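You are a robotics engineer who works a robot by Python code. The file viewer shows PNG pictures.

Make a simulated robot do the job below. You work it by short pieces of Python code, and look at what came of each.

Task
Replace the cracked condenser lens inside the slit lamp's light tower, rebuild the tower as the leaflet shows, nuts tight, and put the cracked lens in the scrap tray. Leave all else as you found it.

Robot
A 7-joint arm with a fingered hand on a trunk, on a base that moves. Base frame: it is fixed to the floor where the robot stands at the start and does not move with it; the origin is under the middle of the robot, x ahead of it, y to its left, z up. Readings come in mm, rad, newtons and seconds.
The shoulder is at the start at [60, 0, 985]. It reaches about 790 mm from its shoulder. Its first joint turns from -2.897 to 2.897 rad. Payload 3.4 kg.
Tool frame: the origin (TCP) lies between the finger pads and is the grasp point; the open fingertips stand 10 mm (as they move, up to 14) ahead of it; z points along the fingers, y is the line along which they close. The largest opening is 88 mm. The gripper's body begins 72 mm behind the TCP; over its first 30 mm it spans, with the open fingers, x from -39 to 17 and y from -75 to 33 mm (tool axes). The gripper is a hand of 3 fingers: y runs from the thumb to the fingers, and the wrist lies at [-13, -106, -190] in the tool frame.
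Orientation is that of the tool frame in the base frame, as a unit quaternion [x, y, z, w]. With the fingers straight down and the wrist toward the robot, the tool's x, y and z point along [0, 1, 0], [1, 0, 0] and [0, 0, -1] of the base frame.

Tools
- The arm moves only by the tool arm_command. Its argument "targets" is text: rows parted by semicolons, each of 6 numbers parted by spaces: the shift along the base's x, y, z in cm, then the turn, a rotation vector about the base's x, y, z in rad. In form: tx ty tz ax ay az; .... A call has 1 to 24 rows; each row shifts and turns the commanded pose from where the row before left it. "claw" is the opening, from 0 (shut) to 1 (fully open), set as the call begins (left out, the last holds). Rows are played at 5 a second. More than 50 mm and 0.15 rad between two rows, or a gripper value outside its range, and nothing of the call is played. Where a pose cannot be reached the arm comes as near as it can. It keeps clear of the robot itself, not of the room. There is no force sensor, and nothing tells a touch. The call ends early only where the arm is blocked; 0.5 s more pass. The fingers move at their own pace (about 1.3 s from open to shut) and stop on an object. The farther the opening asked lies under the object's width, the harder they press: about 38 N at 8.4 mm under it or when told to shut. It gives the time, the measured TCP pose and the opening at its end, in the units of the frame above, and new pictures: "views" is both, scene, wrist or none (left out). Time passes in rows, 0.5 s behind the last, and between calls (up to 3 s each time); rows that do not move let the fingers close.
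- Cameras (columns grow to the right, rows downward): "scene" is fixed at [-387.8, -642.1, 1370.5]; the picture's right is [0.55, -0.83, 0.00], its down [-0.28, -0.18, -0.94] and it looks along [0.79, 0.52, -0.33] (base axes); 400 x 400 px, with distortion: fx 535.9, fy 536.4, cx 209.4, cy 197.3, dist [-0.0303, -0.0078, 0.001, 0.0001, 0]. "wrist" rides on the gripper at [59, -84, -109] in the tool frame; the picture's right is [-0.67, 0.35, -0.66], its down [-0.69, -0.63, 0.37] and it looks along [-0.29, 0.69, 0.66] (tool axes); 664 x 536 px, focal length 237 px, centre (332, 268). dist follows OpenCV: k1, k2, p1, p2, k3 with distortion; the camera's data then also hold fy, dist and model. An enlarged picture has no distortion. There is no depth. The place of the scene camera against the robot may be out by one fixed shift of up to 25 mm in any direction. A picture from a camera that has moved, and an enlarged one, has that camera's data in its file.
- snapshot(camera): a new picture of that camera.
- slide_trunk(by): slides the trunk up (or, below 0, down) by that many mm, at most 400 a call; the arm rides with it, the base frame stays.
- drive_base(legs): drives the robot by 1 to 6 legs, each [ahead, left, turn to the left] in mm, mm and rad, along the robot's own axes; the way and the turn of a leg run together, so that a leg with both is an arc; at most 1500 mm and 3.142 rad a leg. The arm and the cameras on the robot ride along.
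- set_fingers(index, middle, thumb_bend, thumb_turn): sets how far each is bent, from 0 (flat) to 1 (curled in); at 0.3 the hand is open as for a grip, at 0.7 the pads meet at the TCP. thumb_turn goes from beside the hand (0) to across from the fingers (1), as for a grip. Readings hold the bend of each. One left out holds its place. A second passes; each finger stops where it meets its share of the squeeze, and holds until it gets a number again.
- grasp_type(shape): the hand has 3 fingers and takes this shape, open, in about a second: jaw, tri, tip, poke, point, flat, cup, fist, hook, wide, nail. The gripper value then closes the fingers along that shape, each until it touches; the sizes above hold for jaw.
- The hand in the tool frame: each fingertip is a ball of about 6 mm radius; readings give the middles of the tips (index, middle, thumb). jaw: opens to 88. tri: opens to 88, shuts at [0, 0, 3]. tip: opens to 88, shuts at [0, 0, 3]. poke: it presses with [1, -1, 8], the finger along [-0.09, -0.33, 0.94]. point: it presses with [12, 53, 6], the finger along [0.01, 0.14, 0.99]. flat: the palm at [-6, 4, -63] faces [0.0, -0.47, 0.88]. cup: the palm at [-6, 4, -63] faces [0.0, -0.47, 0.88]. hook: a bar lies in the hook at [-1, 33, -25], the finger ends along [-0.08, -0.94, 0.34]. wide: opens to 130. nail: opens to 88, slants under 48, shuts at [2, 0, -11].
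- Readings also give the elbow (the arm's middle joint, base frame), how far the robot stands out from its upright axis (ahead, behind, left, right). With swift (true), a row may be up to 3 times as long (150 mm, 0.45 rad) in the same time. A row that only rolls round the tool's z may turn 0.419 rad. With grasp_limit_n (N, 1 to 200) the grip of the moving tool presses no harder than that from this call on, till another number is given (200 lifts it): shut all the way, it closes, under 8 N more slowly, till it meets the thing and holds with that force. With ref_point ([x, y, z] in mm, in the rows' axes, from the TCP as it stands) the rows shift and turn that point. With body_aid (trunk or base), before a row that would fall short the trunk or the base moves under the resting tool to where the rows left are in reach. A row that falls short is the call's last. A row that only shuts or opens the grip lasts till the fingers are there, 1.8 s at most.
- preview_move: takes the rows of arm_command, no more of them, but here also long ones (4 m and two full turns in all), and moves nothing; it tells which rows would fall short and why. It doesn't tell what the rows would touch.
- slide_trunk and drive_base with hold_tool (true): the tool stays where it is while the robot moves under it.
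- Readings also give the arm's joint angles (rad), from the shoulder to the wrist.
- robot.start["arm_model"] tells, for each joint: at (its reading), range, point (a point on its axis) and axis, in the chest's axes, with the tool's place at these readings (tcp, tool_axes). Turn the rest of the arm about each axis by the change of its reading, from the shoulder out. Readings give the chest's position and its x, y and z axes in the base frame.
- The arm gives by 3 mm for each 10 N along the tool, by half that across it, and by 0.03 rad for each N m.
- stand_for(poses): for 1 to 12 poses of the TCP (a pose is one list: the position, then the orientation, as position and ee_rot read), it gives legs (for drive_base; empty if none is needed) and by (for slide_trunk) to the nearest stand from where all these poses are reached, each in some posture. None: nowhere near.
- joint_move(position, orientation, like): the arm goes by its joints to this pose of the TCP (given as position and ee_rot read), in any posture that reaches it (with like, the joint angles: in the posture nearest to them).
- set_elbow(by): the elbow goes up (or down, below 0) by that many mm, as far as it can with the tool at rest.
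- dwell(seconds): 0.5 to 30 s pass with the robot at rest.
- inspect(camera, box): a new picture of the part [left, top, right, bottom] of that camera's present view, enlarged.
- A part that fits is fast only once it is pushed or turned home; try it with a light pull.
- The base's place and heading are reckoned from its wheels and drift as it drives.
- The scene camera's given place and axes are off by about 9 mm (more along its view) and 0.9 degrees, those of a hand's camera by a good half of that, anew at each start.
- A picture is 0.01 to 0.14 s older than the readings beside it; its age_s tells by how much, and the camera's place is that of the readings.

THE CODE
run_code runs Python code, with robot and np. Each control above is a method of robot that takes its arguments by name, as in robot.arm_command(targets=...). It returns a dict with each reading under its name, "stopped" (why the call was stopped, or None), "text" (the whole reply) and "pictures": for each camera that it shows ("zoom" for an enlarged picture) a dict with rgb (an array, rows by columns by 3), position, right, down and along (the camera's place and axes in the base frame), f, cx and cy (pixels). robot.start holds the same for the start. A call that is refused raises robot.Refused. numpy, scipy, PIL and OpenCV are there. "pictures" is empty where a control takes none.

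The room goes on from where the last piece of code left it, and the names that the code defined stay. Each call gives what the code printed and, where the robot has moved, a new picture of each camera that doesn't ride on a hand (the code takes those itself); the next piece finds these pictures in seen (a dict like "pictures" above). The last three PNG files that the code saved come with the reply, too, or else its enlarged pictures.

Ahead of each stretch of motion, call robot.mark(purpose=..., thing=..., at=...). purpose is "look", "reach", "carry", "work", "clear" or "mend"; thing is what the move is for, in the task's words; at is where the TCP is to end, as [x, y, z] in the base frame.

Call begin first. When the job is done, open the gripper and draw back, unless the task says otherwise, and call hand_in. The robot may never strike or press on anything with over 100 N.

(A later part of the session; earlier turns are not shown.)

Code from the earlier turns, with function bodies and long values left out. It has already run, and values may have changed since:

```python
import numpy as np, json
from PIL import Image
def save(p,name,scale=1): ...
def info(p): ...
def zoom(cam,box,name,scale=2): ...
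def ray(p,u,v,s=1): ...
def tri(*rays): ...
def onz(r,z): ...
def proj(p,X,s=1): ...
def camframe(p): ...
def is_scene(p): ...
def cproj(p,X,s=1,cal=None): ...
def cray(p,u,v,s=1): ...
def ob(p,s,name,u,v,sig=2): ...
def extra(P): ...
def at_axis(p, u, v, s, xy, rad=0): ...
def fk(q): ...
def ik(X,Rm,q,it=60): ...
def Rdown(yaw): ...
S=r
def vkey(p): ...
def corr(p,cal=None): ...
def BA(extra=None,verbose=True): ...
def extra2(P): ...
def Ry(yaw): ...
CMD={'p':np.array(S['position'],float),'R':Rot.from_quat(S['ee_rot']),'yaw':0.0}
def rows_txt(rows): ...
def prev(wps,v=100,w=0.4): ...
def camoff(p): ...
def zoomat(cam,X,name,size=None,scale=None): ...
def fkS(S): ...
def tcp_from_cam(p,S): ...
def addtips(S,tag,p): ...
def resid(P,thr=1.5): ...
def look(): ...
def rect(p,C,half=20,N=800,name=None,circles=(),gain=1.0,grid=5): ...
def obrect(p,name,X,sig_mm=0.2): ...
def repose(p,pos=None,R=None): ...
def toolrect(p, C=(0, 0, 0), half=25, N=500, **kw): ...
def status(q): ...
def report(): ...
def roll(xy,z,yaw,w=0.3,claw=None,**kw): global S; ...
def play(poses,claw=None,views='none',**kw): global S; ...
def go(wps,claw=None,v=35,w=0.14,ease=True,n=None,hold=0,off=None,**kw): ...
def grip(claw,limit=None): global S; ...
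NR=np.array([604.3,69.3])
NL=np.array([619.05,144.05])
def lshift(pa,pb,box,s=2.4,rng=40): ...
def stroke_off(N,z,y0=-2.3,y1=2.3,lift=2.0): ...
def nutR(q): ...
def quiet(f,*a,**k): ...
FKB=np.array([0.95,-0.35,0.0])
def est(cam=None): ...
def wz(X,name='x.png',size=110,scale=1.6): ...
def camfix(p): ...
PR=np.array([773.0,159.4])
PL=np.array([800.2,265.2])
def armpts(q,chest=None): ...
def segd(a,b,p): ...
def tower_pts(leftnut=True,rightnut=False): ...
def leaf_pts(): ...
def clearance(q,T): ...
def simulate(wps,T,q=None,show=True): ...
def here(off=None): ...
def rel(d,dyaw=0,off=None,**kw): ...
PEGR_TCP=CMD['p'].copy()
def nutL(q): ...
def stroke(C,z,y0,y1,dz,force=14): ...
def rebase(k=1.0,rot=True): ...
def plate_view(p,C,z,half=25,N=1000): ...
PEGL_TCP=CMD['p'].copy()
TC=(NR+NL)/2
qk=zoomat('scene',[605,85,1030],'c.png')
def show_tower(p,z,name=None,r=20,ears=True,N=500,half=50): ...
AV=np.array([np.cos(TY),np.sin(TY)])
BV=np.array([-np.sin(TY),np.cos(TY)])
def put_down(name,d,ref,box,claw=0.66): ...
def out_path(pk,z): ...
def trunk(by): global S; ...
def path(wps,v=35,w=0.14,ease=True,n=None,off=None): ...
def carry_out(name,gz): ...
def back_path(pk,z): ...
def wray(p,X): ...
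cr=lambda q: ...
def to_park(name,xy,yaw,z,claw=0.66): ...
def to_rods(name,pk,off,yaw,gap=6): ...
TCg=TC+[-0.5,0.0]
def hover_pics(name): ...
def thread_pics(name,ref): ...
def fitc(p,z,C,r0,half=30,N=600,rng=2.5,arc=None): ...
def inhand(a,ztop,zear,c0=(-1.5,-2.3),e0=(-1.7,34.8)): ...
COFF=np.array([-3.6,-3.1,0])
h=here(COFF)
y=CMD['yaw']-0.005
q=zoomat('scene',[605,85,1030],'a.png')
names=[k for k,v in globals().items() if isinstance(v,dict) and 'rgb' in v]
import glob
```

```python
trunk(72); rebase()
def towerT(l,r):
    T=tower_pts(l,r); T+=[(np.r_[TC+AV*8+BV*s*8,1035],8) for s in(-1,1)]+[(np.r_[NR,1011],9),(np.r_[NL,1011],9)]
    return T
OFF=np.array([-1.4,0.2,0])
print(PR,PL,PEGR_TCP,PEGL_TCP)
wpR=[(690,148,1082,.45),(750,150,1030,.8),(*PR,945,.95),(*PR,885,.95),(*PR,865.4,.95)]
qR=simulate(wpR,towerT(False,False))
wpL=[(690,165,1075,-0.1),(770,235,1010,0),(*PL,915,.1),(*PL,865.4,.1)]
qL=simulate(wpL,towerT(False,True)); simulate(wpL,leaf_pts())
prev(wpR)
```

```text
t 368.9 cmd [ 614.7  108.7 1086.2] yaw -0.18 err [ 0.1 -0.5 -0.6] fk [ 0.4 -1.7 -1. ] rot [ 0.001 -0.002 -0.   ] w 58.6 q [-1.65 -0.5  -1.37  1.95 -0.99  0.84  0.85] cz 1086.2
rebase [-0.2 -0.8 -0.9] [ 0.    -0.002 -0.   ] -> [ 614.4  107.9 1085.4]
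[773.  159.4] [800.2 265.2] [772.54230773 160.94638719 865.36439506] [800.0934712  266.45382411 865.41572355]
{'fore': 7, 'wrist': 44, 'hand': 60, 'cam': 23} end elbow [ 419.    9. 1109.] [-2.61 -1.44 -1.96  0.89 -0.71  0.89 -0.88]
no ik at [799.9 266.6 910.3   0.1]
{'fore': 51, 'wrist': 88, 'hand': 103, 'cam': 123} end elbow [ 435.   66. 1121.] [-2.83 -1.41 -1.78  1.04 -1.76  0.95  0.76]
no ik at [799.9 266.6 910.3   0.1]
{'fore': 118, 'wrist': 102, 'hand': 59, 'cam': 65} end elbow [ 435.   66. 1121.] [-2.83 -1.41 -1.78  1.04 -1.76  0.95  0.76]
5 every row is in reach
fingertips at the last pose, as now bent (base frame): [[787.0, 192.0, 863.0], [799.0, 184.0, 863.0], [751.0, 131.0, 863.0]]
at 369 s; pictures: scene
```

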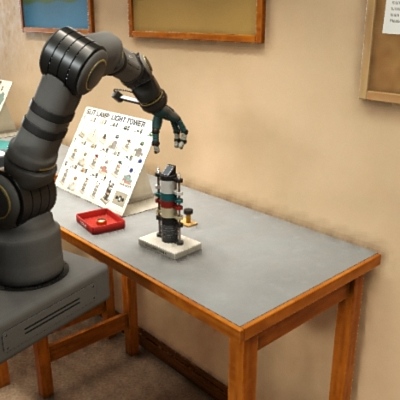

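```python
def sim2(wps,Ts,q=None,start=None):
    q=np.array(S['joint angles'] if q is None else q); ch=np.array(S['chest position']); worst=[{} for _ in Ts]
    if start is not None:
        sv=dict(CMD); CMD['yaw']=start[3]; CMD['R']=Ry(start[3]); CMD['p']=np.array(start[:3],float)-CMD['R'].apply(OFF)
    Q=path(wps,20,0.12,False)
    if start is not None: CMD.update(sv)
    for Qk in Q:
        q,ok=ik(Qk[:3]-ch+FKB,Rdown(Qk[3]),q)
        if not ok: return None,('no ik',Qk.round(1),q.round(2))
        for w_,T in zip(worst,Ts):
            c=clearance(q,T)
            for k in('fore','wrist','hand','cam'): w_[k]=min(w_.get(k,999),c[k])
    return q,(worst,c['elbow'],q.round(2))
for yw in(-1.3,-1.0,-0.7,-0.4,0.7,1.2,1.5):
    y0=CMD['yaw']
    wp=[(690,148,1082,y0+(yw-y0)*0.55),(750,155,1030,y0+(yw-y0)*0.9),(*PR,945,yw),(*PR,865.4,yw)]
    print('R',yw,sim2(wp,[towerT(False,False),leaf_pts()])[1])
for yw in(-0.6,-0.3,0,0.2,0.4):
    y0=CMD['yaw']
    wp=[(690,165,1075,y0+(yw-y0)*0.5),(770,235,1010,y0+(yw-y0)*0.9),(*PL,915,yw),(*PL,865.4,yw)]
    print('L',yw,sim2(wp,[towerT(False,False),leaf_pts()])[1]); prev(wp)
```

```text
R -1.3 ('no ik', array([ 745.6,  155.1, 1034.9,   -1.2]), array([-2.8 , -1.09, -1.81,  1.07, -1.68,  1.73,  1.77]))
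R -1.0 ('no ik', array([764.1, 158.5, 981.8,  -1. ]), array([-2.83, -1.38, -1.57,  0.99, -2.07,  1.7 ,  1.57]))
R -0.7 ([{'fore': 15, 'wrist': 42, 'hand': 53, 'cam': 82}, {'fore': 121, 'wrist': 105, 'hand': 115, 'cam': 58}], array([ 430.,   63., 1144.]), array([-2.83, -1.28, -2.13,  1.14, -1.74,  1.16,  1.61]))
R -0.4 ([{'fore': 9, 'wrist': 14, 'hand': 30, 'cam': 73}, {'fore': 151, 'wrist': 135, 'hand': 134, 'cam': 82}], array([ 418.,   60., 1182.]), array([-2.83, -1.1 , -2.36,  1.28, -1.54,  0.82,  1.41]))
R 0.7 ([{'fore': 2, 'wrist': 20, 'hand': 36, 'cam': 20}, {'fore': 225, 'wrist': 209, 'hand': 178, 'cam': 189}], array([ 408.,  -12., 1113.]), array([-2.52, -1.43, -1.9 ,  1.1 , -1.04,  0.74, -0.41]))
R 1.2 ('no ik', array([771.6, 159.7, 865.4,   1.2]), array([-2.82, -1.43, -2.29,  0.54, -0.23,  1.12, -1.33]))
R 1.5 ('no ik', array([ 750.7,  155.5, 1022.3,    1.3]), array([-2.82, -1.35, -1.57,  0.36, -0.87,  1.56, -1.23]))
L -0.6 ('no ik', array([ 768. ,  234.1, 1012.1,   -0.6]), array([-2.82, -1.13, -1.81,  1.16, -1.71,  1.36,  1.4 ]))
4 every row is in reach
fingertips at the last pose, as now bent (base frame): [[833.0, 252.0, 863.0], [825.0, 240.0, 863.0], [771.0, 287.0, 864.0]]
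L -0.3 ('no ik', array([780.5, 246.7, 977.6,  -0.3]), array([-2.83, -1.32, -1.66,  1.1 , -1.89,  1.3 ,  1.15]))
4 every row is in reach
fingertips at the last pose, as now bent (base frame): [[836.0, 262.0, 863.0], [832.0, 248.0, 863.0], [766.0, 277.0, 864.0]]
L 0 ('no ik', array([797.2, 263.8, 923.7,  -0. ]), array([-2.83, -1.32, -1.86,  1.09, -1.71,  0.96,  0.91]))
4 every row is in reach
fingertips at the last pose, as now bent (base frame): [[835.0, 273.0, 863.0], [835.0, 258.0, 863.0], [764.0, 267.0, 864.0]]
L 0.2 ('no ik', array([799.7, 266.5, 904.8,   0.2]), array([-2.83, -1.43, -1.77,  1.01, -1.7 ,  0.92,  0.61]))
4 every row is in reach
fingertips at the last pose, as now bent (base frame): [[833.0, 280.0, 863.0], [836.0, 265.0, 863.0], [765.0, 260.0, 864.0]]
L 0.4 ('no ik', array([799.5, 266.4, 865.4,   0.4]), array([-2.83, -1.43, -1.93,  0.98, -1.44,  0.72,  0.31]))
4 every row is in reach
fingertips at the last pose, as now bent (base frame): [[830.0, 286.0, 863.0], [835.0, 272.0, 863.0], [767.0, 253.0, 864.0]]
at 369 s; pictures: scene
```

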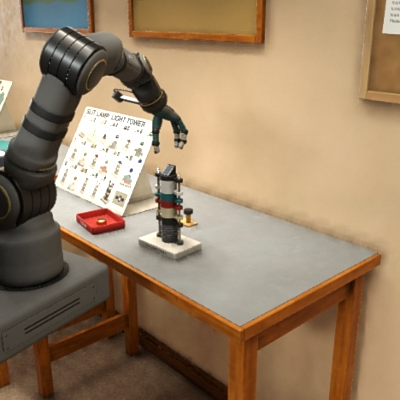

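```python
def swivel(q,s):
    q=np.array(q,float); X,Rm,_,_=fk(q); n=int(abs(s)/0.05)+1; prevn=None
    for k in range(n):
        Jm=fk(q)[2]; nv=np.linalg.svd(Jm)[2][-1]
        if prevn is None:
            e0=armpts(q)[0]; e1=armpts(q+nv*0.01)[0]
            if (e1-e0)[1]<0: nv=-nv
        elif nv@prevn<0: nv=-nv
        prevn=nv; q,ok=ik(X,Rm,q+nv*s/n)
    return q
q0=np.array(S['joint angles'])
for s in(0,0.3,0.6,0.9,1.2,1.6,2.0,2.5,3.0,3.5):
    qs_=swivel(q0,s); print('s',s,armpts(qs_)[0].round(0),qs_.round(2))
    for yw in(0.95,-0.7):
        y0=CMD['yaw']
        wp=[(690,148,1082,y0+(yw-y0)*0.55),(750,155,1030,y0+(yw-y0)*0.9),(*PR,945,yw),(*PR,865.4,yw)]
        r=sim2(wp,[towerT(False,False)],qs_)[1]; print('   R',yw,r)
    wp=[(690,165,1075,-0.05),(770,235,1010,0.07),(*PL,915,0.1),(*PL,865.4,0.1)]
    print('   L',sim2(wp,[towerT(False,False)],qs_)[1])
```

```text
s 0 [ 222.   -4. 1318.] [-1.65 -0.5  -1.37  1.95 -0.99  0.84  0.85]
   R 0.95 ([{'fore': 7, 'wrist': 44, 'hand': 60, 'cam': 23}], array([ 419.,    9., 1110.]), array([-2.62, -1.43, -1.98,  0.89, -0.7 ,  0.88, -0.89]))
   R -0.7 ([{'fore': 15, 'wrist': 42, 'hand': 53, 'cam': 82}], array([ 430.,   63., 1144.]), array([-2.83, -1.28, -2.13,  1.14, -1.74,  1.16,  1.61]))
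   L ('no ik', array([799.9, 266.6, 904.8,   0.1]), array([-2.83, -1.41, -1.79,  1.04, -1.76,  0.94,  0.77]))
s 0.3 [ 213.   29. 1333.] [-1.58 -0.35 -1.38  1.95 -0.8   0.74  0.74]
   R 0.95 ([{'fore': 8, 'wrist': 44, 'hand': 60, 'cam': 23}], array([ 419.,   11., 1112.]), array([-2.62, -1.42, -2.01,  0.89, -0.66,  0.87, -0.9 ]))
   R -0.7 ([{'fore': 15, 'wrist': 42, 'hand': 53, 'cam': 82}], array([ 430.,   63., 1144.]), array([-2.83, -1.28, -2.13,  1.14, -1.74,  1.16,  1.61]))
   L ('no ik', array([799.9, 266.6, 904.8,   0.1]), array([-2.83, -1.42, -1.79,  1.04, -1.76,  0.94,  0.77]))
s 0.6 [ 208.   59. 1342.] [-1.49 -0.22 -1.37  1.95 -0.6   0.67  0.6 ]
   R 0.95 ([{'fore': 7, 'wrist': 44, 'hand': 60, 'cam': 23}], array([ 419.,   10., 1110.]), array([-2.62, -1.43, -1.98,  0.89, -0.69,  0.88, -0.89]))
   R -0.7 ([{'fore': 15, 'wrist': 42, 'hand': 53, 'cam': 82}], array([ 430.,   63., 1144.]), array([-2.83, -1.28, -2.13,  1.14, -1.73,  1.16,  1.61]))
   L ('no ik', array([799.9, 266.6, 904.8,   0.1]), array([-2.83, -1.41, -1.79,  1.04, -1.76,  0.94,  0.77]))
s 0.9 [ 206.   84. 1346.] [-1.35 -0.12 -1.28  1.95 -0.42  0.63  0.47]
   R 0.95 ([{'fore': 7, 'wrist': 44, 'hand': 60, 'cam': 23}], array([ 419.,   11., 1112.]), array([-2.62, -1.42, -2.  ,  0.89, -0.67,  0.88, -0.9 ]))
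   R -0.7 ([{'fore': 47, 'wrist': 42, 'hand': 53, 'cam': 82}], array([ 391.,  252., 1153.]), array([-0.69,  1.23, -0.93,  1.14,  0.47,  0.66,  0.8 ]))
   L ([{'fore': 63, 'wrist': 66, 'hand': 82, 'cam': 124}], array([ 403.,  226., 1161.]), array([-0.55,  1.17, -0.61,  0.99,  0.76,  0.5 , -0.21]))
s 1.2 [ 205.   97. 1347.] [-1.14 -0.07 -1.11  1.95 -0.32  0.61  0.4 ]
   R 0.95 ([{'fore': 4, 'wrist': 44, 'hand': 60, 'cam': 23}], array([ 432.,  129., 1154.]), array([-0.12,  1.19, -0.46,  0.89,  1.19,  1.03, -1.56]))
   R -0.7 ([{'fore': 47, 'wrist': 42, 'hand': 53, 'cam': 82}], array([ 392.,  247., 1159.]), array([-0.67,  1.21, -0.87,  1.14,  0.38,  0.65,  0.84]))
   L ([{'fore': 63, 'wrist': 66, 'hand': 82, 'cam': 124}], array([ 404.,  223., 1163.]), array([-0.53,  1.16, -0.57,  0.99,  0.71,  0.49, -0.19]))
s 1.6 [ 205.  104. 1348.] [-0.86 -0.05 -0.84  1.95 -0.26  0.6   0.35]
   R 0.95 ([{'fore': 5, 'wrist': 44, 'hand': 60, 'cam': 23}], array([ 431.,  121., 1158.]), array([-0.08,  1.17, -0.36,  0.89,  1.1 ,  0.99, -1.54]))
   R -0.7 ([{'fore': 46, 'wrist': 42, 'hand': 53, 'cam': 82}], array([ 396.,  233., 1172.]), array([-0.6 ,  1.14, -0.71,  1.14,  0.13,  0.63,  0.97]))
   L ([{'fore': 61, 'wrist': 66, 'hand': 82, 'cam': 124}], array([ 407.,  212., 1169.]), array([-0.47,  1.13, -0.45,  0.99,  0.52,  0.45, -0.09]))
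s 2.0 [ 205.  108. 1348.] [-0.57 -0.04 -0.56  1.95 -0.23  0.6   0.33]
   R 0.95 ([{'fore': 7, 'wrist': 44, 'hand': 60, 'cam': 23}], array([ 430.,  108., 1161.]), array([-0.01,  1.15, -0.2 ,  0.89,  0.93,  0.94, -1.51]))
   R -0.7 ([{'fore': 45, 'wrist': 42, 'hand': 53, 'cam': 82}], array([ 400.,  216., 1183.]), array([-0.51,  1.08, -0.53,  1.14, -0.13,  0.63,  1.12]))
   L ([{'fore': 59, 'wrist': 66, 'hand': 82, 'cam': 124}], array([ 411.,  199., 1173.]), array([-0.4 ,  1.11, -0.29,  0.99,  0.27,  0.43,  0.04]))
s 2.5 [ 205.  111. 1348.] [-0.22 -0.03 -0.21  1.95 -0.2   0.6   0.31]
   R 0.95 ([{'fore': 10, 'wrist': 44, 'hand': 60, 'cam': 23}], array([ 429.,   86., 1162.]), array([ 0.11,  1.15,  0.06,  0.89,  0.66,  0.87, -1.42]))
   R -0.7 ([{'fore': 43, 'wrist': 42, 'hand': 53, 'cam': 82}], array([ 406.,  190., 1192.]), array([-0.36,  1.03, -0.27,  1.14, -0.48,  0.66,  1.3 ]))
   L ([{'fore': 56, 'wrist': 66, 'hand': 82, 'cam': 124}], array([ 416.,  181., 1177.]), array([-0.29,  1.09, -0.09,  0.99, -0.07,  0.42,  0.23]))
s 3.0 [ 205.  114. 1348.] [ 0.14 -0.03  0.14  1.95 -0.18  0.59  0.29]
   R 0.95 ([{'fore': 12, 'wrist': 44, 'hand': 60, 'cam': 23}], array([ 426.,   63., 1158.]), array([ 0.25,  1.17,  0.35,  0.89,  0.34,  0.82, -1.3 ]))
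   R -0.7 ([{'fore': 39, 'wrist': 42, 'hand': 53, 'cam': 82}], array([ 413.,  161., 1196.]), array([-0.2 ,  1.01,  0.01,  1.14, -0.8 ,  0.73,  1.45]))
   L ([{'fore': 52, 'wrist': 66, 'hand': 82, 'cam': 124}], array([ 421.,  161., 1176.]), array([-0.18,  1.09,  0.13,  0.99, -0.42,  0.44,  0.43]))
s 3.5 [ 205.  117. 1348.] [ 0.5  -0.04  0.49  1.95 -0.15  0.59  0.27]
   R 0.95 ([{'fore': 13, 'wrist': 44, 'hand': 60, 'cam': 23}], array([ 424.,   41., 1147.]), array([ 0.36,  1.23,  0.63,  0.89, -0.01,  0.81, -1.16]))
   R -0.7 ([{'fore': 34, 'wrist': 42, 'hand': 53, 'cam': 82}], array([ 418.,  132., 1192.]), array([-0.04,  1.03,  0.29,  1.14, -1.08,  0.83,  1.55]))
   L ([{'fore': 47, 'wrist': 66, 'hand': 82, 'cam': 124}], array([ 425.,  141., 1172.]), array([-0.06,  1.12,  0.36,  0.99, -0.75,  0.49,  0.59]))
at 369 s; pictures: none, as the robot has not moved
```

```python
robot.mark(purpose='reach',thing='right nut on its peg',at=[*PR,865])
S=robot.set_elbow(by=30); report(); print(S['text'][:400]); print(S['elbow'])
rebase()
y0=CMD['yaw']
for yw in(-0.5,-0.7,-0.9,-1.1):
    wp=[(690,148,1082,y0+(yw-y0)*0.55),(750,155,1030,y0+(yw-y0)*0.9),(*PR,945,yw),(*PR,865.4,yw)]
    print('R',yw,sim2(wp,[towerT(False,False),leaf_pts()])[1])
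```

```text
t 369.9 cmd [ 614.4  107.9 1085.4] yaw -0.18 err [0.5 0.6 0.5] fk [1.7 0.2 1.2] rot [0.001 0.001 0.   ] w 58.6 q [-1.47 -0.19 -1.36  1.95 -0.55  0.65  0.57] cz 1089.1
time_s: 369.9
position: [614.9, 108.5, 1085.9]
ee_rot: [0.767, 0.642, 0.001, 0.0]
gripper_width: 58.6
shape: jaw
bend: [0.44, 0.44, 0.44, 0.99]
fingertips: [[6.4, 35.2, 2.7], [-8.3, 34.6, 3.1], [0.3, -36.3, 2.9]]
joint angles: [-1.468, -0.192, -1.363, 1.951, -0.546, 0.648, 0.567]
elbow: [206.3, 66.5, 1345.6]
trunk travel left (down, up): [-562.0, 28.0]
robot x, y, heading: [119.1, 109.7, -0.002]
s
[206.3, 66.5, 1345.6]
rebase [0.5 0.7 0.8] [-0.  0. -0.] -> [ 615.   108.6 1086.1]
R -0.5 ([{'fore': 13, 'wrist': 23, 'hand': 37, 'cam': 75}, {'fore': 141, 'wrist': 125, 'hand': 128, 'cam': 73}], array([ 422.,   62., 1175.]), array([-2.83, -1.15, -2.31,  1.24, -1.59,  0.92,  1.5 ]))
R -0.7 ([{'fore': 16, 'wrist': 42, 'hand': 53, 'cam': 82}, {'fore': 121, 'wrist': 105, 'hand': 115, 'cam': 58}], array([ 431.,   63., 1147.]), array([-2.83, -1.28, -2.14,  1.14, -1.73,  1.16,  1.62]))
R -0.9 ('no ik', array([774. , 160.4, 924.2,  -0.9]), array([-2.83, -1.43, -1.71,  1.  , -2.03,  1.54,  1.6 ]))
R -1.1 ('no ik', array([ 754. ,  156.5, 1019.4,   -1. ]), array([-2.82, -1.36, -1.48,  0.99, -2.1 ,  1.81,  1.58]))
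at 370 s; pictures: scene
```

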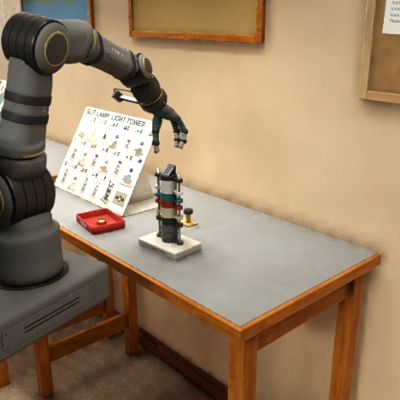

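```python
for first in [(620,125,1086,-0.45),(625,140,1086,-0.55),(635,150,1086,-0.7),(650,160,1086,-0.7),(660,150,1086,-0.7)]:
    yw=-0.7
    q1_,r1=sim2([first],[towerT(False,False)])
    wp=[first,(700,160,1080,yw),(755,160,1030,yw),(*PR,945,yw),(*PR,865.4,yw)]
    print(first,r1[1:],'\n   ',sim2(wp,[towerT(False,False),leaf_pts()])[1])
```

```text
(620, 125, 1086, -0.45) (array([ 217.,  147., 1347.]), array([-1.48,  0.12, -1.41,  1.89, -0.32,  0.69,  0.75])) 
    ([{'fore': 47, 'wrist': 42, 'hand': 53, 'cam': 82}, {'fore': 121, 'wrist': 105, 'hand': 115, 'cam': 58}], array([ 394.,  246., 1163.]), array([-0.65,  1.2 , -0.84,  1.14,  0.33,  0.63,  0.87]))
(625, 140, 1086, -0.55) (array([ 224.,  184., 1338.]), array([-1.43,  0.27, -1.37,  1.84, -0.19,  0.74,  0.79])) 
    ([{'fore': 47, 'wrist': 42, 'hand': 53, 'cam': 82}, {'fore': 121, 'wrist': 105, 'hand': 115, 'cam': 58}], array([ 394.,  244., 1165.]), array([-0.65,  1.19, -0.82,  1.14,  0.3 ,  0.63,  0.89]))
(635, 150, 1086, -0.7) (array([ 239.,  217., 1323.]), array([-1.33,  0.42, -1.31,  1.73, -0.08,  0.84,  0.88])) 
    ([{'fore': 47, 'wrist': 42, 'hand': 53, 'cam': 82}, {'fore': 121, 'wrist': 105, 'hand': 115, 'cam': 58}], array([ 393.,  247., 1162.]), array([-0.66,  1.2 , -0.85,  1.14,  0.35,  0.64,  0.86]))
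(650, 160, 1086, -0.7) (array([ 290.,   74., 1324.]), array([-2.55, -0.39, -2.08,  1.65, -1.02,  1.16,  1.46])) 
    ([{'fore': 47, 'wrist': 42, 'hand': 53, 'cam': 82}, {'fore': 121, 'wrist': 105, 'hand': 115, 'cam': 58}], array([ 393.,  248., 1161.]), array([-0.67,  1.21, -0.86,  1.14,  0.37,  0.64,  0.85]))
(660, 150, 1086, -0.7) (array([ 296.,   72., 1321.]), array([-2.56, -0.41, -2.12,  1.62, -1.02,  1.15,  1.43])) 
    ([{'fore': 15, 'wrist': 42, 'hand': 53, 'cam': 82}, {'fore': 121, 'wrist': 105, 'hand': 115, 'cam': 58}], array([ 431.,   63., 1147.]), array([-2.83, -1.28, -2.14,  1.14, -1.73,  1.16,  1.62]))
at 370 s; pictures: none, as the robot has not moved
```

```python
yw=-0.7
go([(623,137,1087,-0.53)],v=20,claw=0.5,ease=False)
wp=[(700,158,1080,yw),(755,160,1030,yw),(*PR,945,yw),(*PR,905,yw),(*PR,886,yw,14)]
q_,r=sim2(wp+[(*PR,865,yw)],[towerT(False,False),leaf_pts()]); print(r)
if q_ is not None and r[0][0]['fore']>35:
    go(wp[:2],v=32,ease=False)
    q_,r=sim2(wp[2:]+[(*PR,865,yw)],[towerT(False,False),leaf_pts()]); print(r)
    if q_ is not None and r[0][0]['fore']>35:
        go(wp[2:],v=30); rebase()
        a=wz([*PR,860],'b.png',130); TH=a
        rect(a,[*PR,868.4],25,700,'a.png',circles=[13.5],gain=1.8)
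        q=zoomat('scene',[*PR,870],'c.png'); TQ=q
```

```text
t 371.1 cmd [ 623.5  138.3 1087. ] yaw -0.53 err [ 0.5 -0.3  0.5] fk [ 1.4 -0.8  1.1] rot [0.001 0.003 0.004] w 43.1 q [-1.38  0.19 -1.3   1.84 -0.29  0.75  0.83] cz 1089.0
([{'fore': 47, 'wrist': 42, 'hand': 53, 'cam': 81}, {'fore': 121, 'wrist': 105, 'hand': 115, 'cam': 58}], array([ 395.,  242., 1167.]), array([-0.64,  1.18, -0.8 ,  1.14,  0.27,  0.63,  0.9 ]))
t 372.7 cmd [ 755.7  161.2 1030. ] yaw -0.7 err [1.7 1.4 0.2] fk [2.1 1.7 0.4] rot [-0.001  0.006  0.003] w 43.1 q [-0.7   0.85 -0.88  1.14  0.18  0.91  0.79] cz 1089.0
([{'fore': 47, 'wrist': 42, 'hand': 53, 'cam': 82}, {'fore': 121, 'wrist': 105, 'hand': 115, 'cam': 58}], array([ 395.,  242., 1168.]), array([-0.63,  1.17, -0.79,  1.14,  0.25,  0.62,  0.91]))
t 375.2 cmd [773.7 160.6 886. ] yaw -0.7 err [1.2 0.2 0.7] fk [ 1.5 -2.2  0.7] rot [0.002 0.005 0.003] w 43.1 q [-0.62  1.12 -0.78  1.14  0.23  0.66  0.89] cz 1089.4
rebase [ 0.5 -0.8  0.4] [-0.     0.005  0.002] -> [774.2 159.8 886.4]
at 375 s; pictures: scene, b.png, a.png, c.png
```

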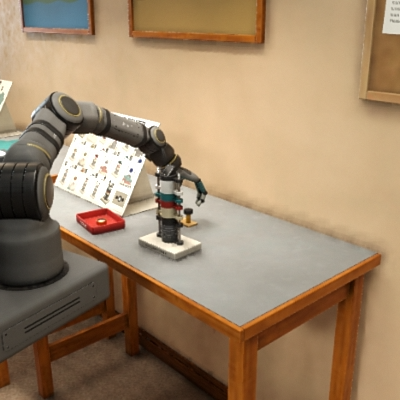

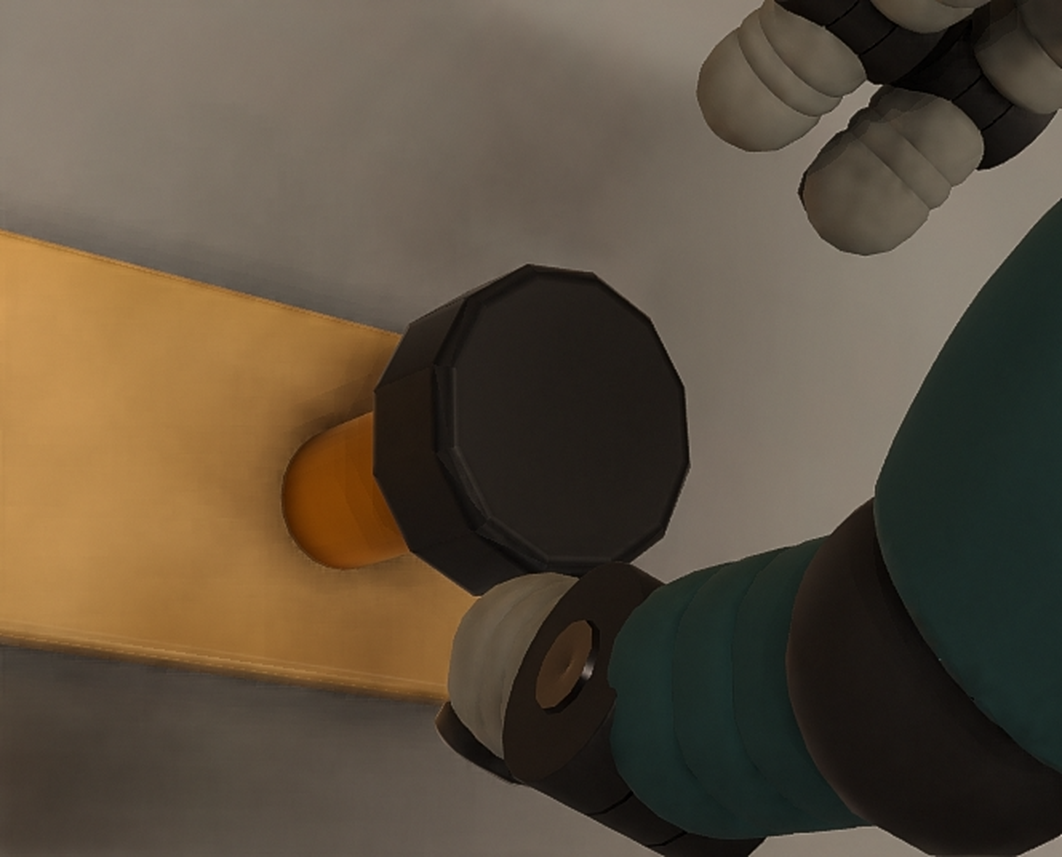

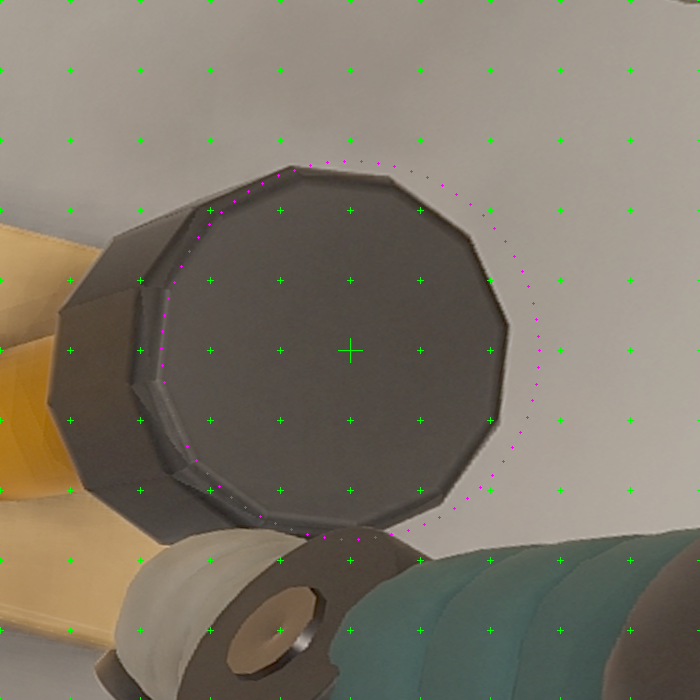

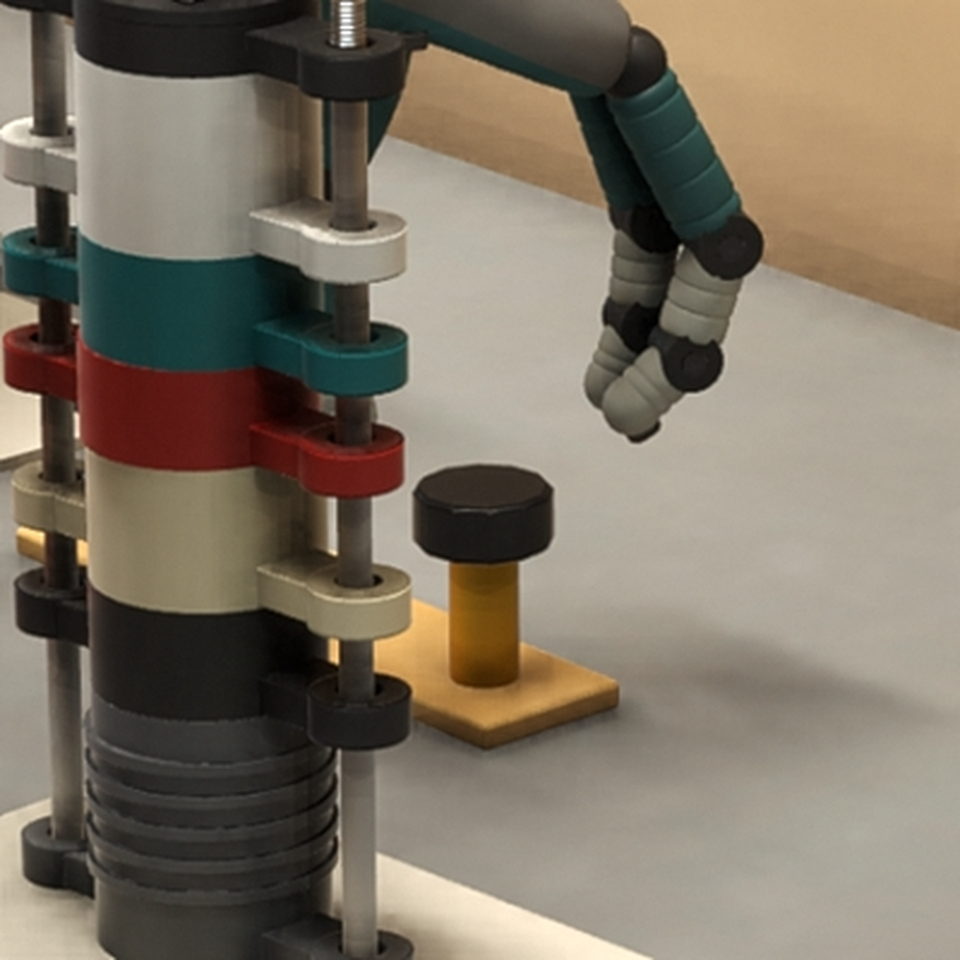

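```python
X=tri(cray(TH,568,415,1.6),cray(TQ,484,487,2.4)); print(X)
c=np.array([772.9,160.9]); yw=-0.64
go([(*c,875,yw,8),(*c,865.2,yw,5)],v=8); rebase()
a=wz([*c,860],'b.png',130); TH=a
toolrect(a,(0,0,868.4-CMD['p'][2]),25,700,name='a.png',circles=[(0.2,-1.4,13.5)],gain=1.8)
q=zoomat('scene',[*PR,870],'c.png'); TQ=q
```

```text
(array([773.2, 160.6, 867.5]), [0.2, 0.2])
t 376.6 cmd [773.6 162.1 865.2] yaw -0.64 err [-0.8  1.4 -1. ] fk [ 0.2 -0.   0.9] rot [ 0.004 -0.003 -0.002] w 43.1 q [-0.62  1.14 -0.74  1.18  0.23  0.57  0.86] cz 1089.4
rebase [-0.5  0.6 -0.2] [ 0.003 -0.002 -0.002] -> [773.  162.7 865. ]
at 377 s; pictures: scene, b.png, a.png, c.png
```

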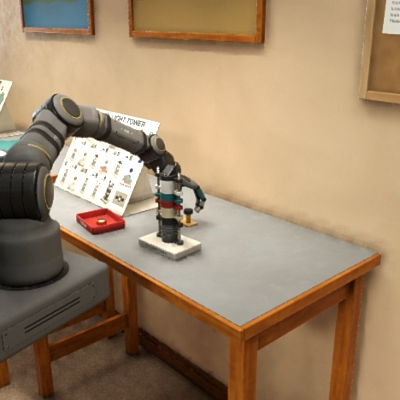

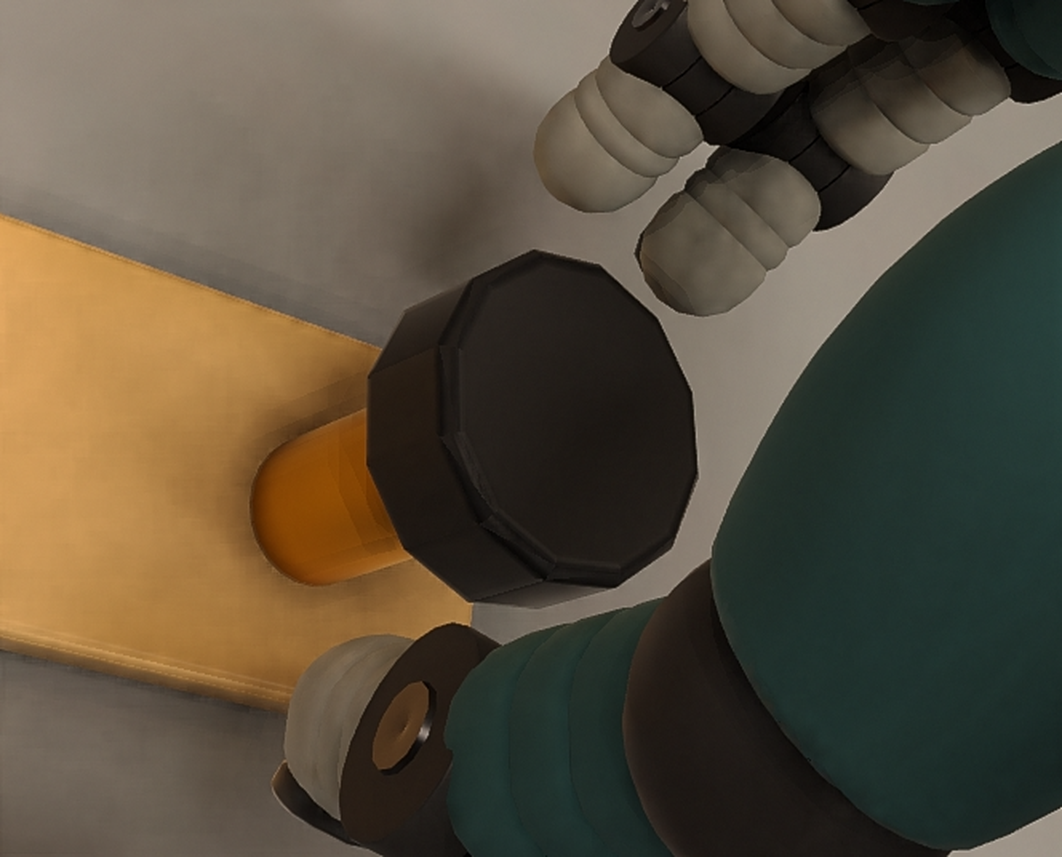

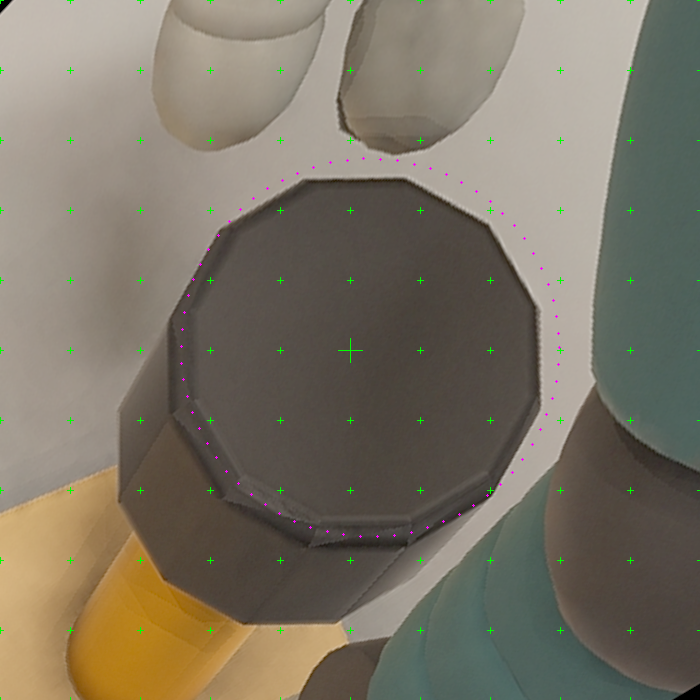

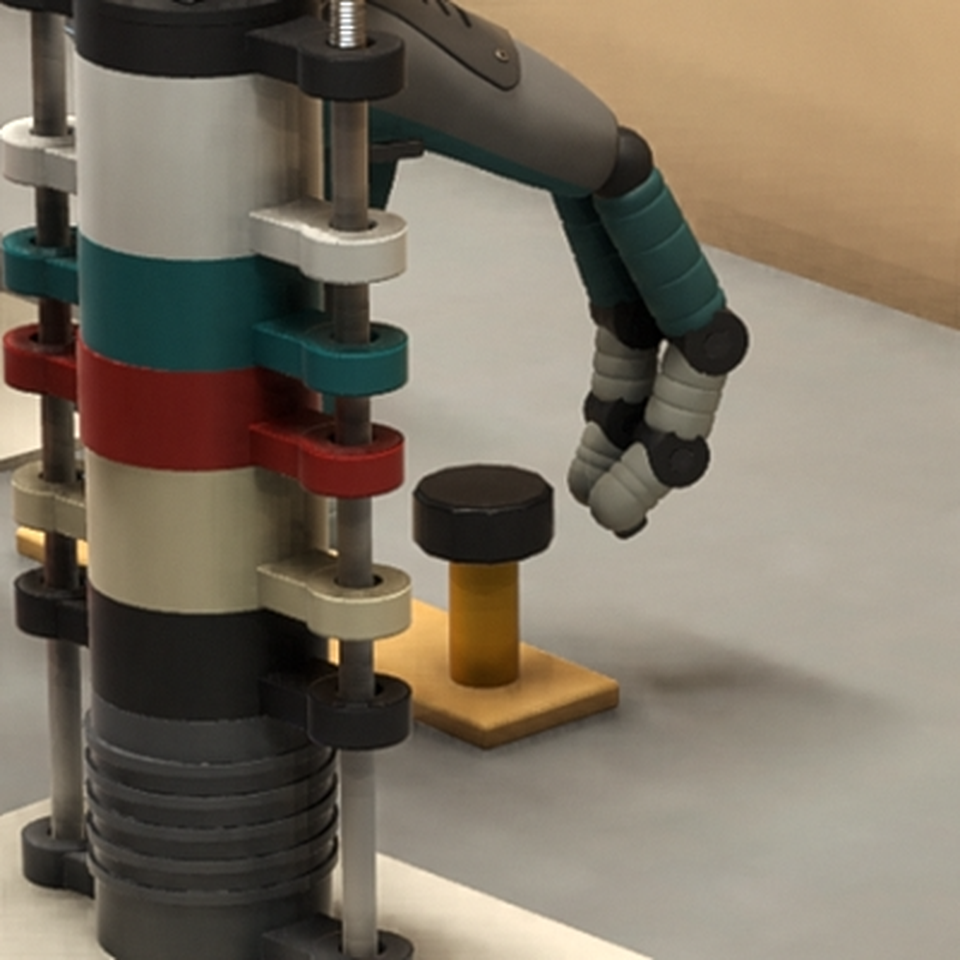

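```python
h=here(); y=CMD['yaw']
go([(h[0]+0.2,h[1]+0.2,h[2]-1.3,y)],claw=0.0,n=1,hold=5,grasp_limit_n=14); rebase(); print(S['fingertips'])
a=wz([*c,855],'b.png',130); NG=a; NZ0=CMD['p'][2]
Image.fromarray(np.hstack([toolrect(a,(0,0,867.6-NZ0),25,600,circles=[(0.2,-1.4,13.5)],gain=1.8),toolrect(a,(0,0,867.6-39.5-NZ0),25,600,circles=[(0.2,-1.4,6.75)],gain=1.8)])).save('a.png')
q=zoomat('scene',[*PR,870],'c.png'); TQ=q
```

```text
t 378.3 cmd [773.2 162.9 863.7] yaw -0.64 err [ 1.1 -1.7  0.6] fk [ 1.9 -1.3  1.4] rot [-0.003  0.005  0.   ] w 19.5 q [-0.62  1.15 -0.75  1.16  0.23  0.58  0.86] cz 1089.4
rebase [ 1.1 -0.3  0.7] [-0.004  0.005 -0.001] -> [774.3 162.6 864.4]
[[4.1, 16.1, 3.9], [-9.6, 17.1, 4.3], [-0.7, -17.1, 2.0]]
at 378 s; pictures: scene, b.png, a.png, c.png
```

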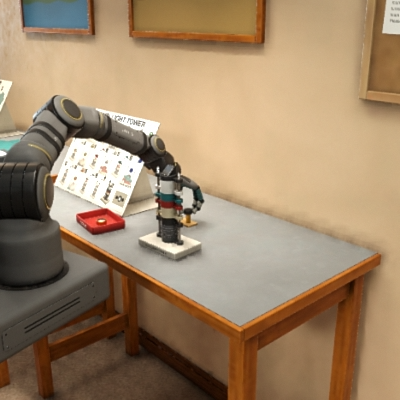

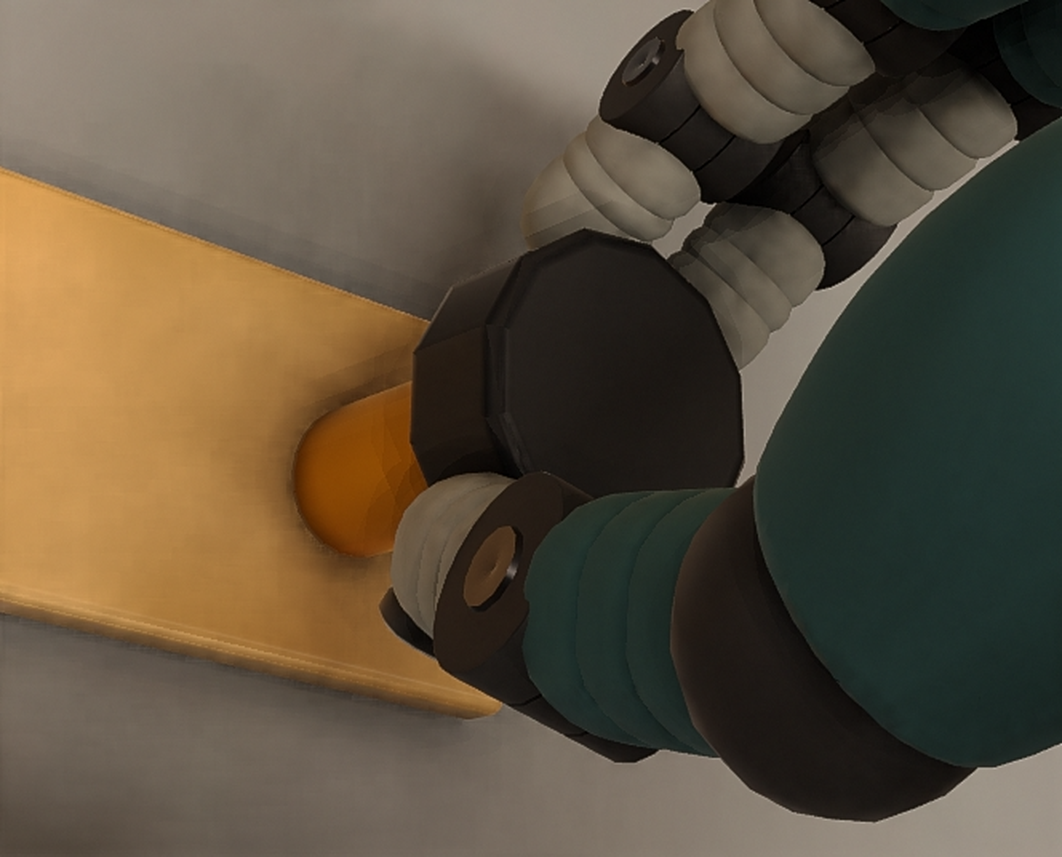

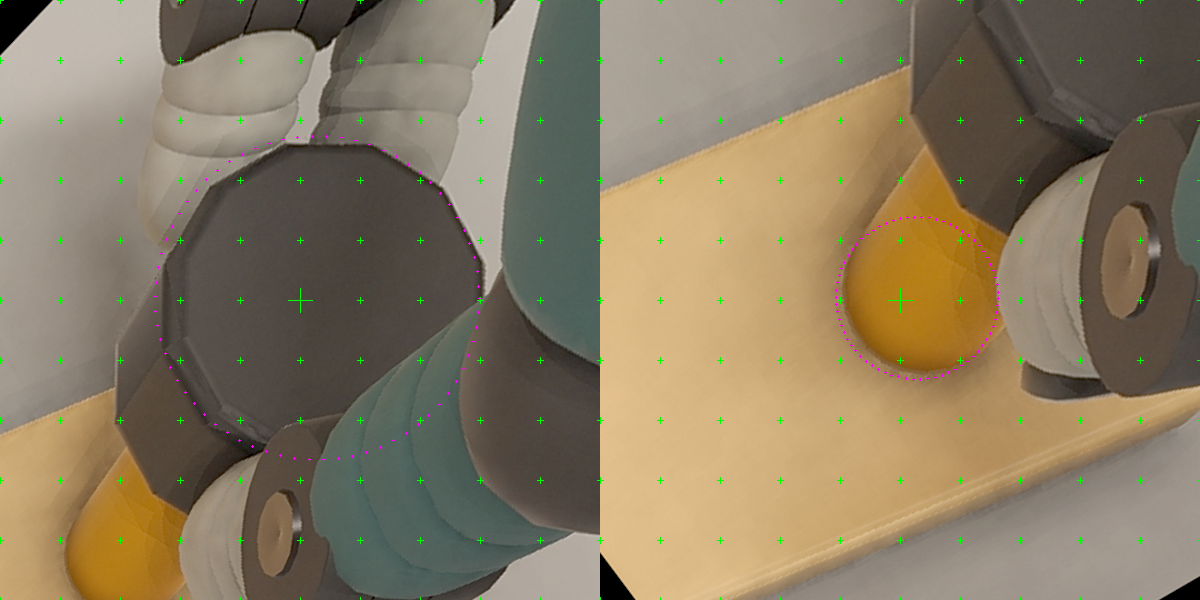

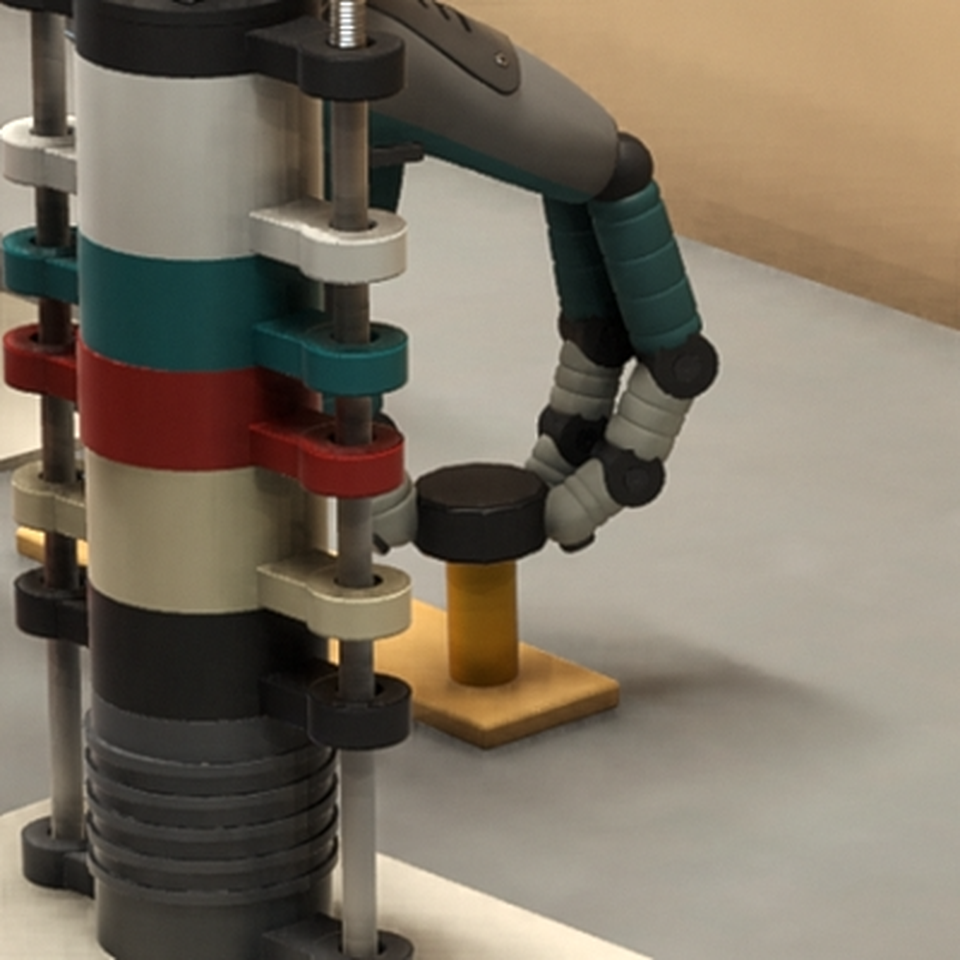

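```python
NOFF=np.array([-2.0,0.5,0]); h=here(NOFF); y=CMD['yaw']; print(h)
FOOT=NZ0-(867.6-39.5); print('foot below TCP',FOOT)
zh=1028.8+FOOT+6
wp=[(h[0],h[1],h[2]+28,y,7),(h[0],h[1],950,y,24),(755,158,1030,-0.55),(720,130,1075,0.1),(665,80,1078,1.2),(*(NR+AV*10),zh+3,2.0),(*NR,zh,2.15,8)]
OFF=NOFF.copy()
print(sim2(wp,[towerT(False,False),leaf_pts()])[1]); prev(wp)
# roll range at the right rod
print(sim2(wp+[(*NR,1055,2.15),(*NR,1054,-2.25)],[towerT(False,False),leaf_pts()])[1]); prev(wp+[(*NR,1055,2.15),(*NR,1054,-2.25)])
```

```text
[773.53978823 160.73267851 864.3760356 ]
foot below TCP 36.264342203052365
([{'fore': 47, 'wrist': 40, 'hand': 51, 'cam': 81}, {'fore': 126, 'wrist': 110, 'hand': 117, 'cam': 60}], array([ 370.,   63., 1264.]), array([ 0.26,  0.71,  0.01,  0.98,  0.44,  1.92, -2.34]))
15 every row is in reach
fingertips at the last pose, as now bent (base frame): [[590.0, 79.0, 1067.0], [601.0, 87.0, 1067.0], [611.0, 54.0, 1069.0]]
([{'fore': 47, 'wrist': 40, 'hand': 51, 'cam': 81}, {'fore': 127, 'wrist': 111, 'hand': 117, 'cam': 60}], array([ 355.,  132., 1284.]), array([-0.12,  0.61, -0.03,  1.2 , -0.44,  1.79,  2.34]))
Traceback (most recent call last):
  File "code132", line 8, in <module>
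    print(sim2(wp+[(*NR,1055,2.15),(*NR,1054,-2.25)],[towerT(False,False),leaf_pts()])[1]); prev(wp+[(*NR,1055,2.15),(*NR,1054,-2.25)])
                                                                                            ~~~~^^^^^^^^^^^^^^^^^^^^^^^^^^^^^^^^^^^^^^^
  File "code14", line 46, in prev
    print(len(rows),robot.preview_move(targets=rows_txt(rows))['text'])
                    ~~~~~~~~~~~~~~~~~~^^^^^^^^^^^^^^^^^^^^^^^^
Refused: the rows must be a list of 1 to 24 entries
at 378 s; pictures: scene
```

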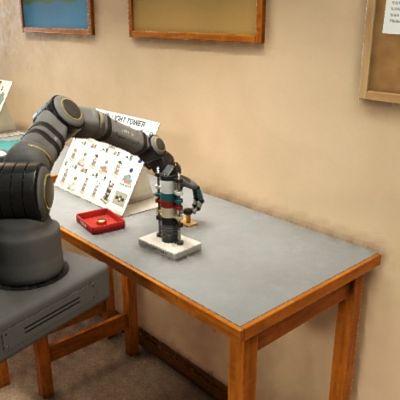

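```python
robot.mark(purpose='carry',thing='right nut onto its rod',at=[*NR,1055])
wp=[(h[0],h[1],h[2]+28,y,7),(h[0],h[1],950,y,24),(755,158,1030,-0.55),(720,130,1075,0.1),(665,80,1078,1.2),(*(NR+AV*10),zh+3,2.0),(*NR,zh,2.1,8)]
go(wp,v=30,w=0.145); rebase(); print(S['fingertips'])
def nut_pics(N):
    zf=CMD['p'][2]-FOOT
    a=wz([*N,zf],'b.png',110)
    q=zoomat('scene',[605,85,1050],'x.png')
    u,v=cproj(q,[*N,1040]); u=int(u); v=int(v)
    Image.fromarray(q['rgb']).crop((u-60,v-100,u+60,v+70)).resize((720,1020),Image.BICUBIC).save('c.png')
    Image.fromarray(np.hstack([rect(a,[*N,zf],12.5,500,circles=[6.75],gain=1.5),rect(a,[*N,1014.7],12.5,500,circles=[3,8.7],gain=1.8)])).save('a.png')
    print('foot z',zf); return a,q
HA,HQ=nut_pics(NR)
```

```text
t 385.5 cmd [ 602.8   67.9 1071.1] yaw 2.1 err [-2.8  0.8  0.4] fk [-2.2 -0.3 -0.3] rot [-0.001  0.004  0.005] w 18.0 q [ 0.24  0.69 -0.04  1.01  0.48  1.91 -2.33] cz 1087.3
rebase [-3.   0.8  0. ] [-0.     0.001  0.004] -> [ 599.8   68.7 1071.1]
[[5.5, 14.9, 2.6], [-10.1, 16.4, 2.4], [0.0, -18.3, 2.7]]
foot z 1034.8413991436598
at 385 s; pictures: scene, x.png, c.png, a.png
```

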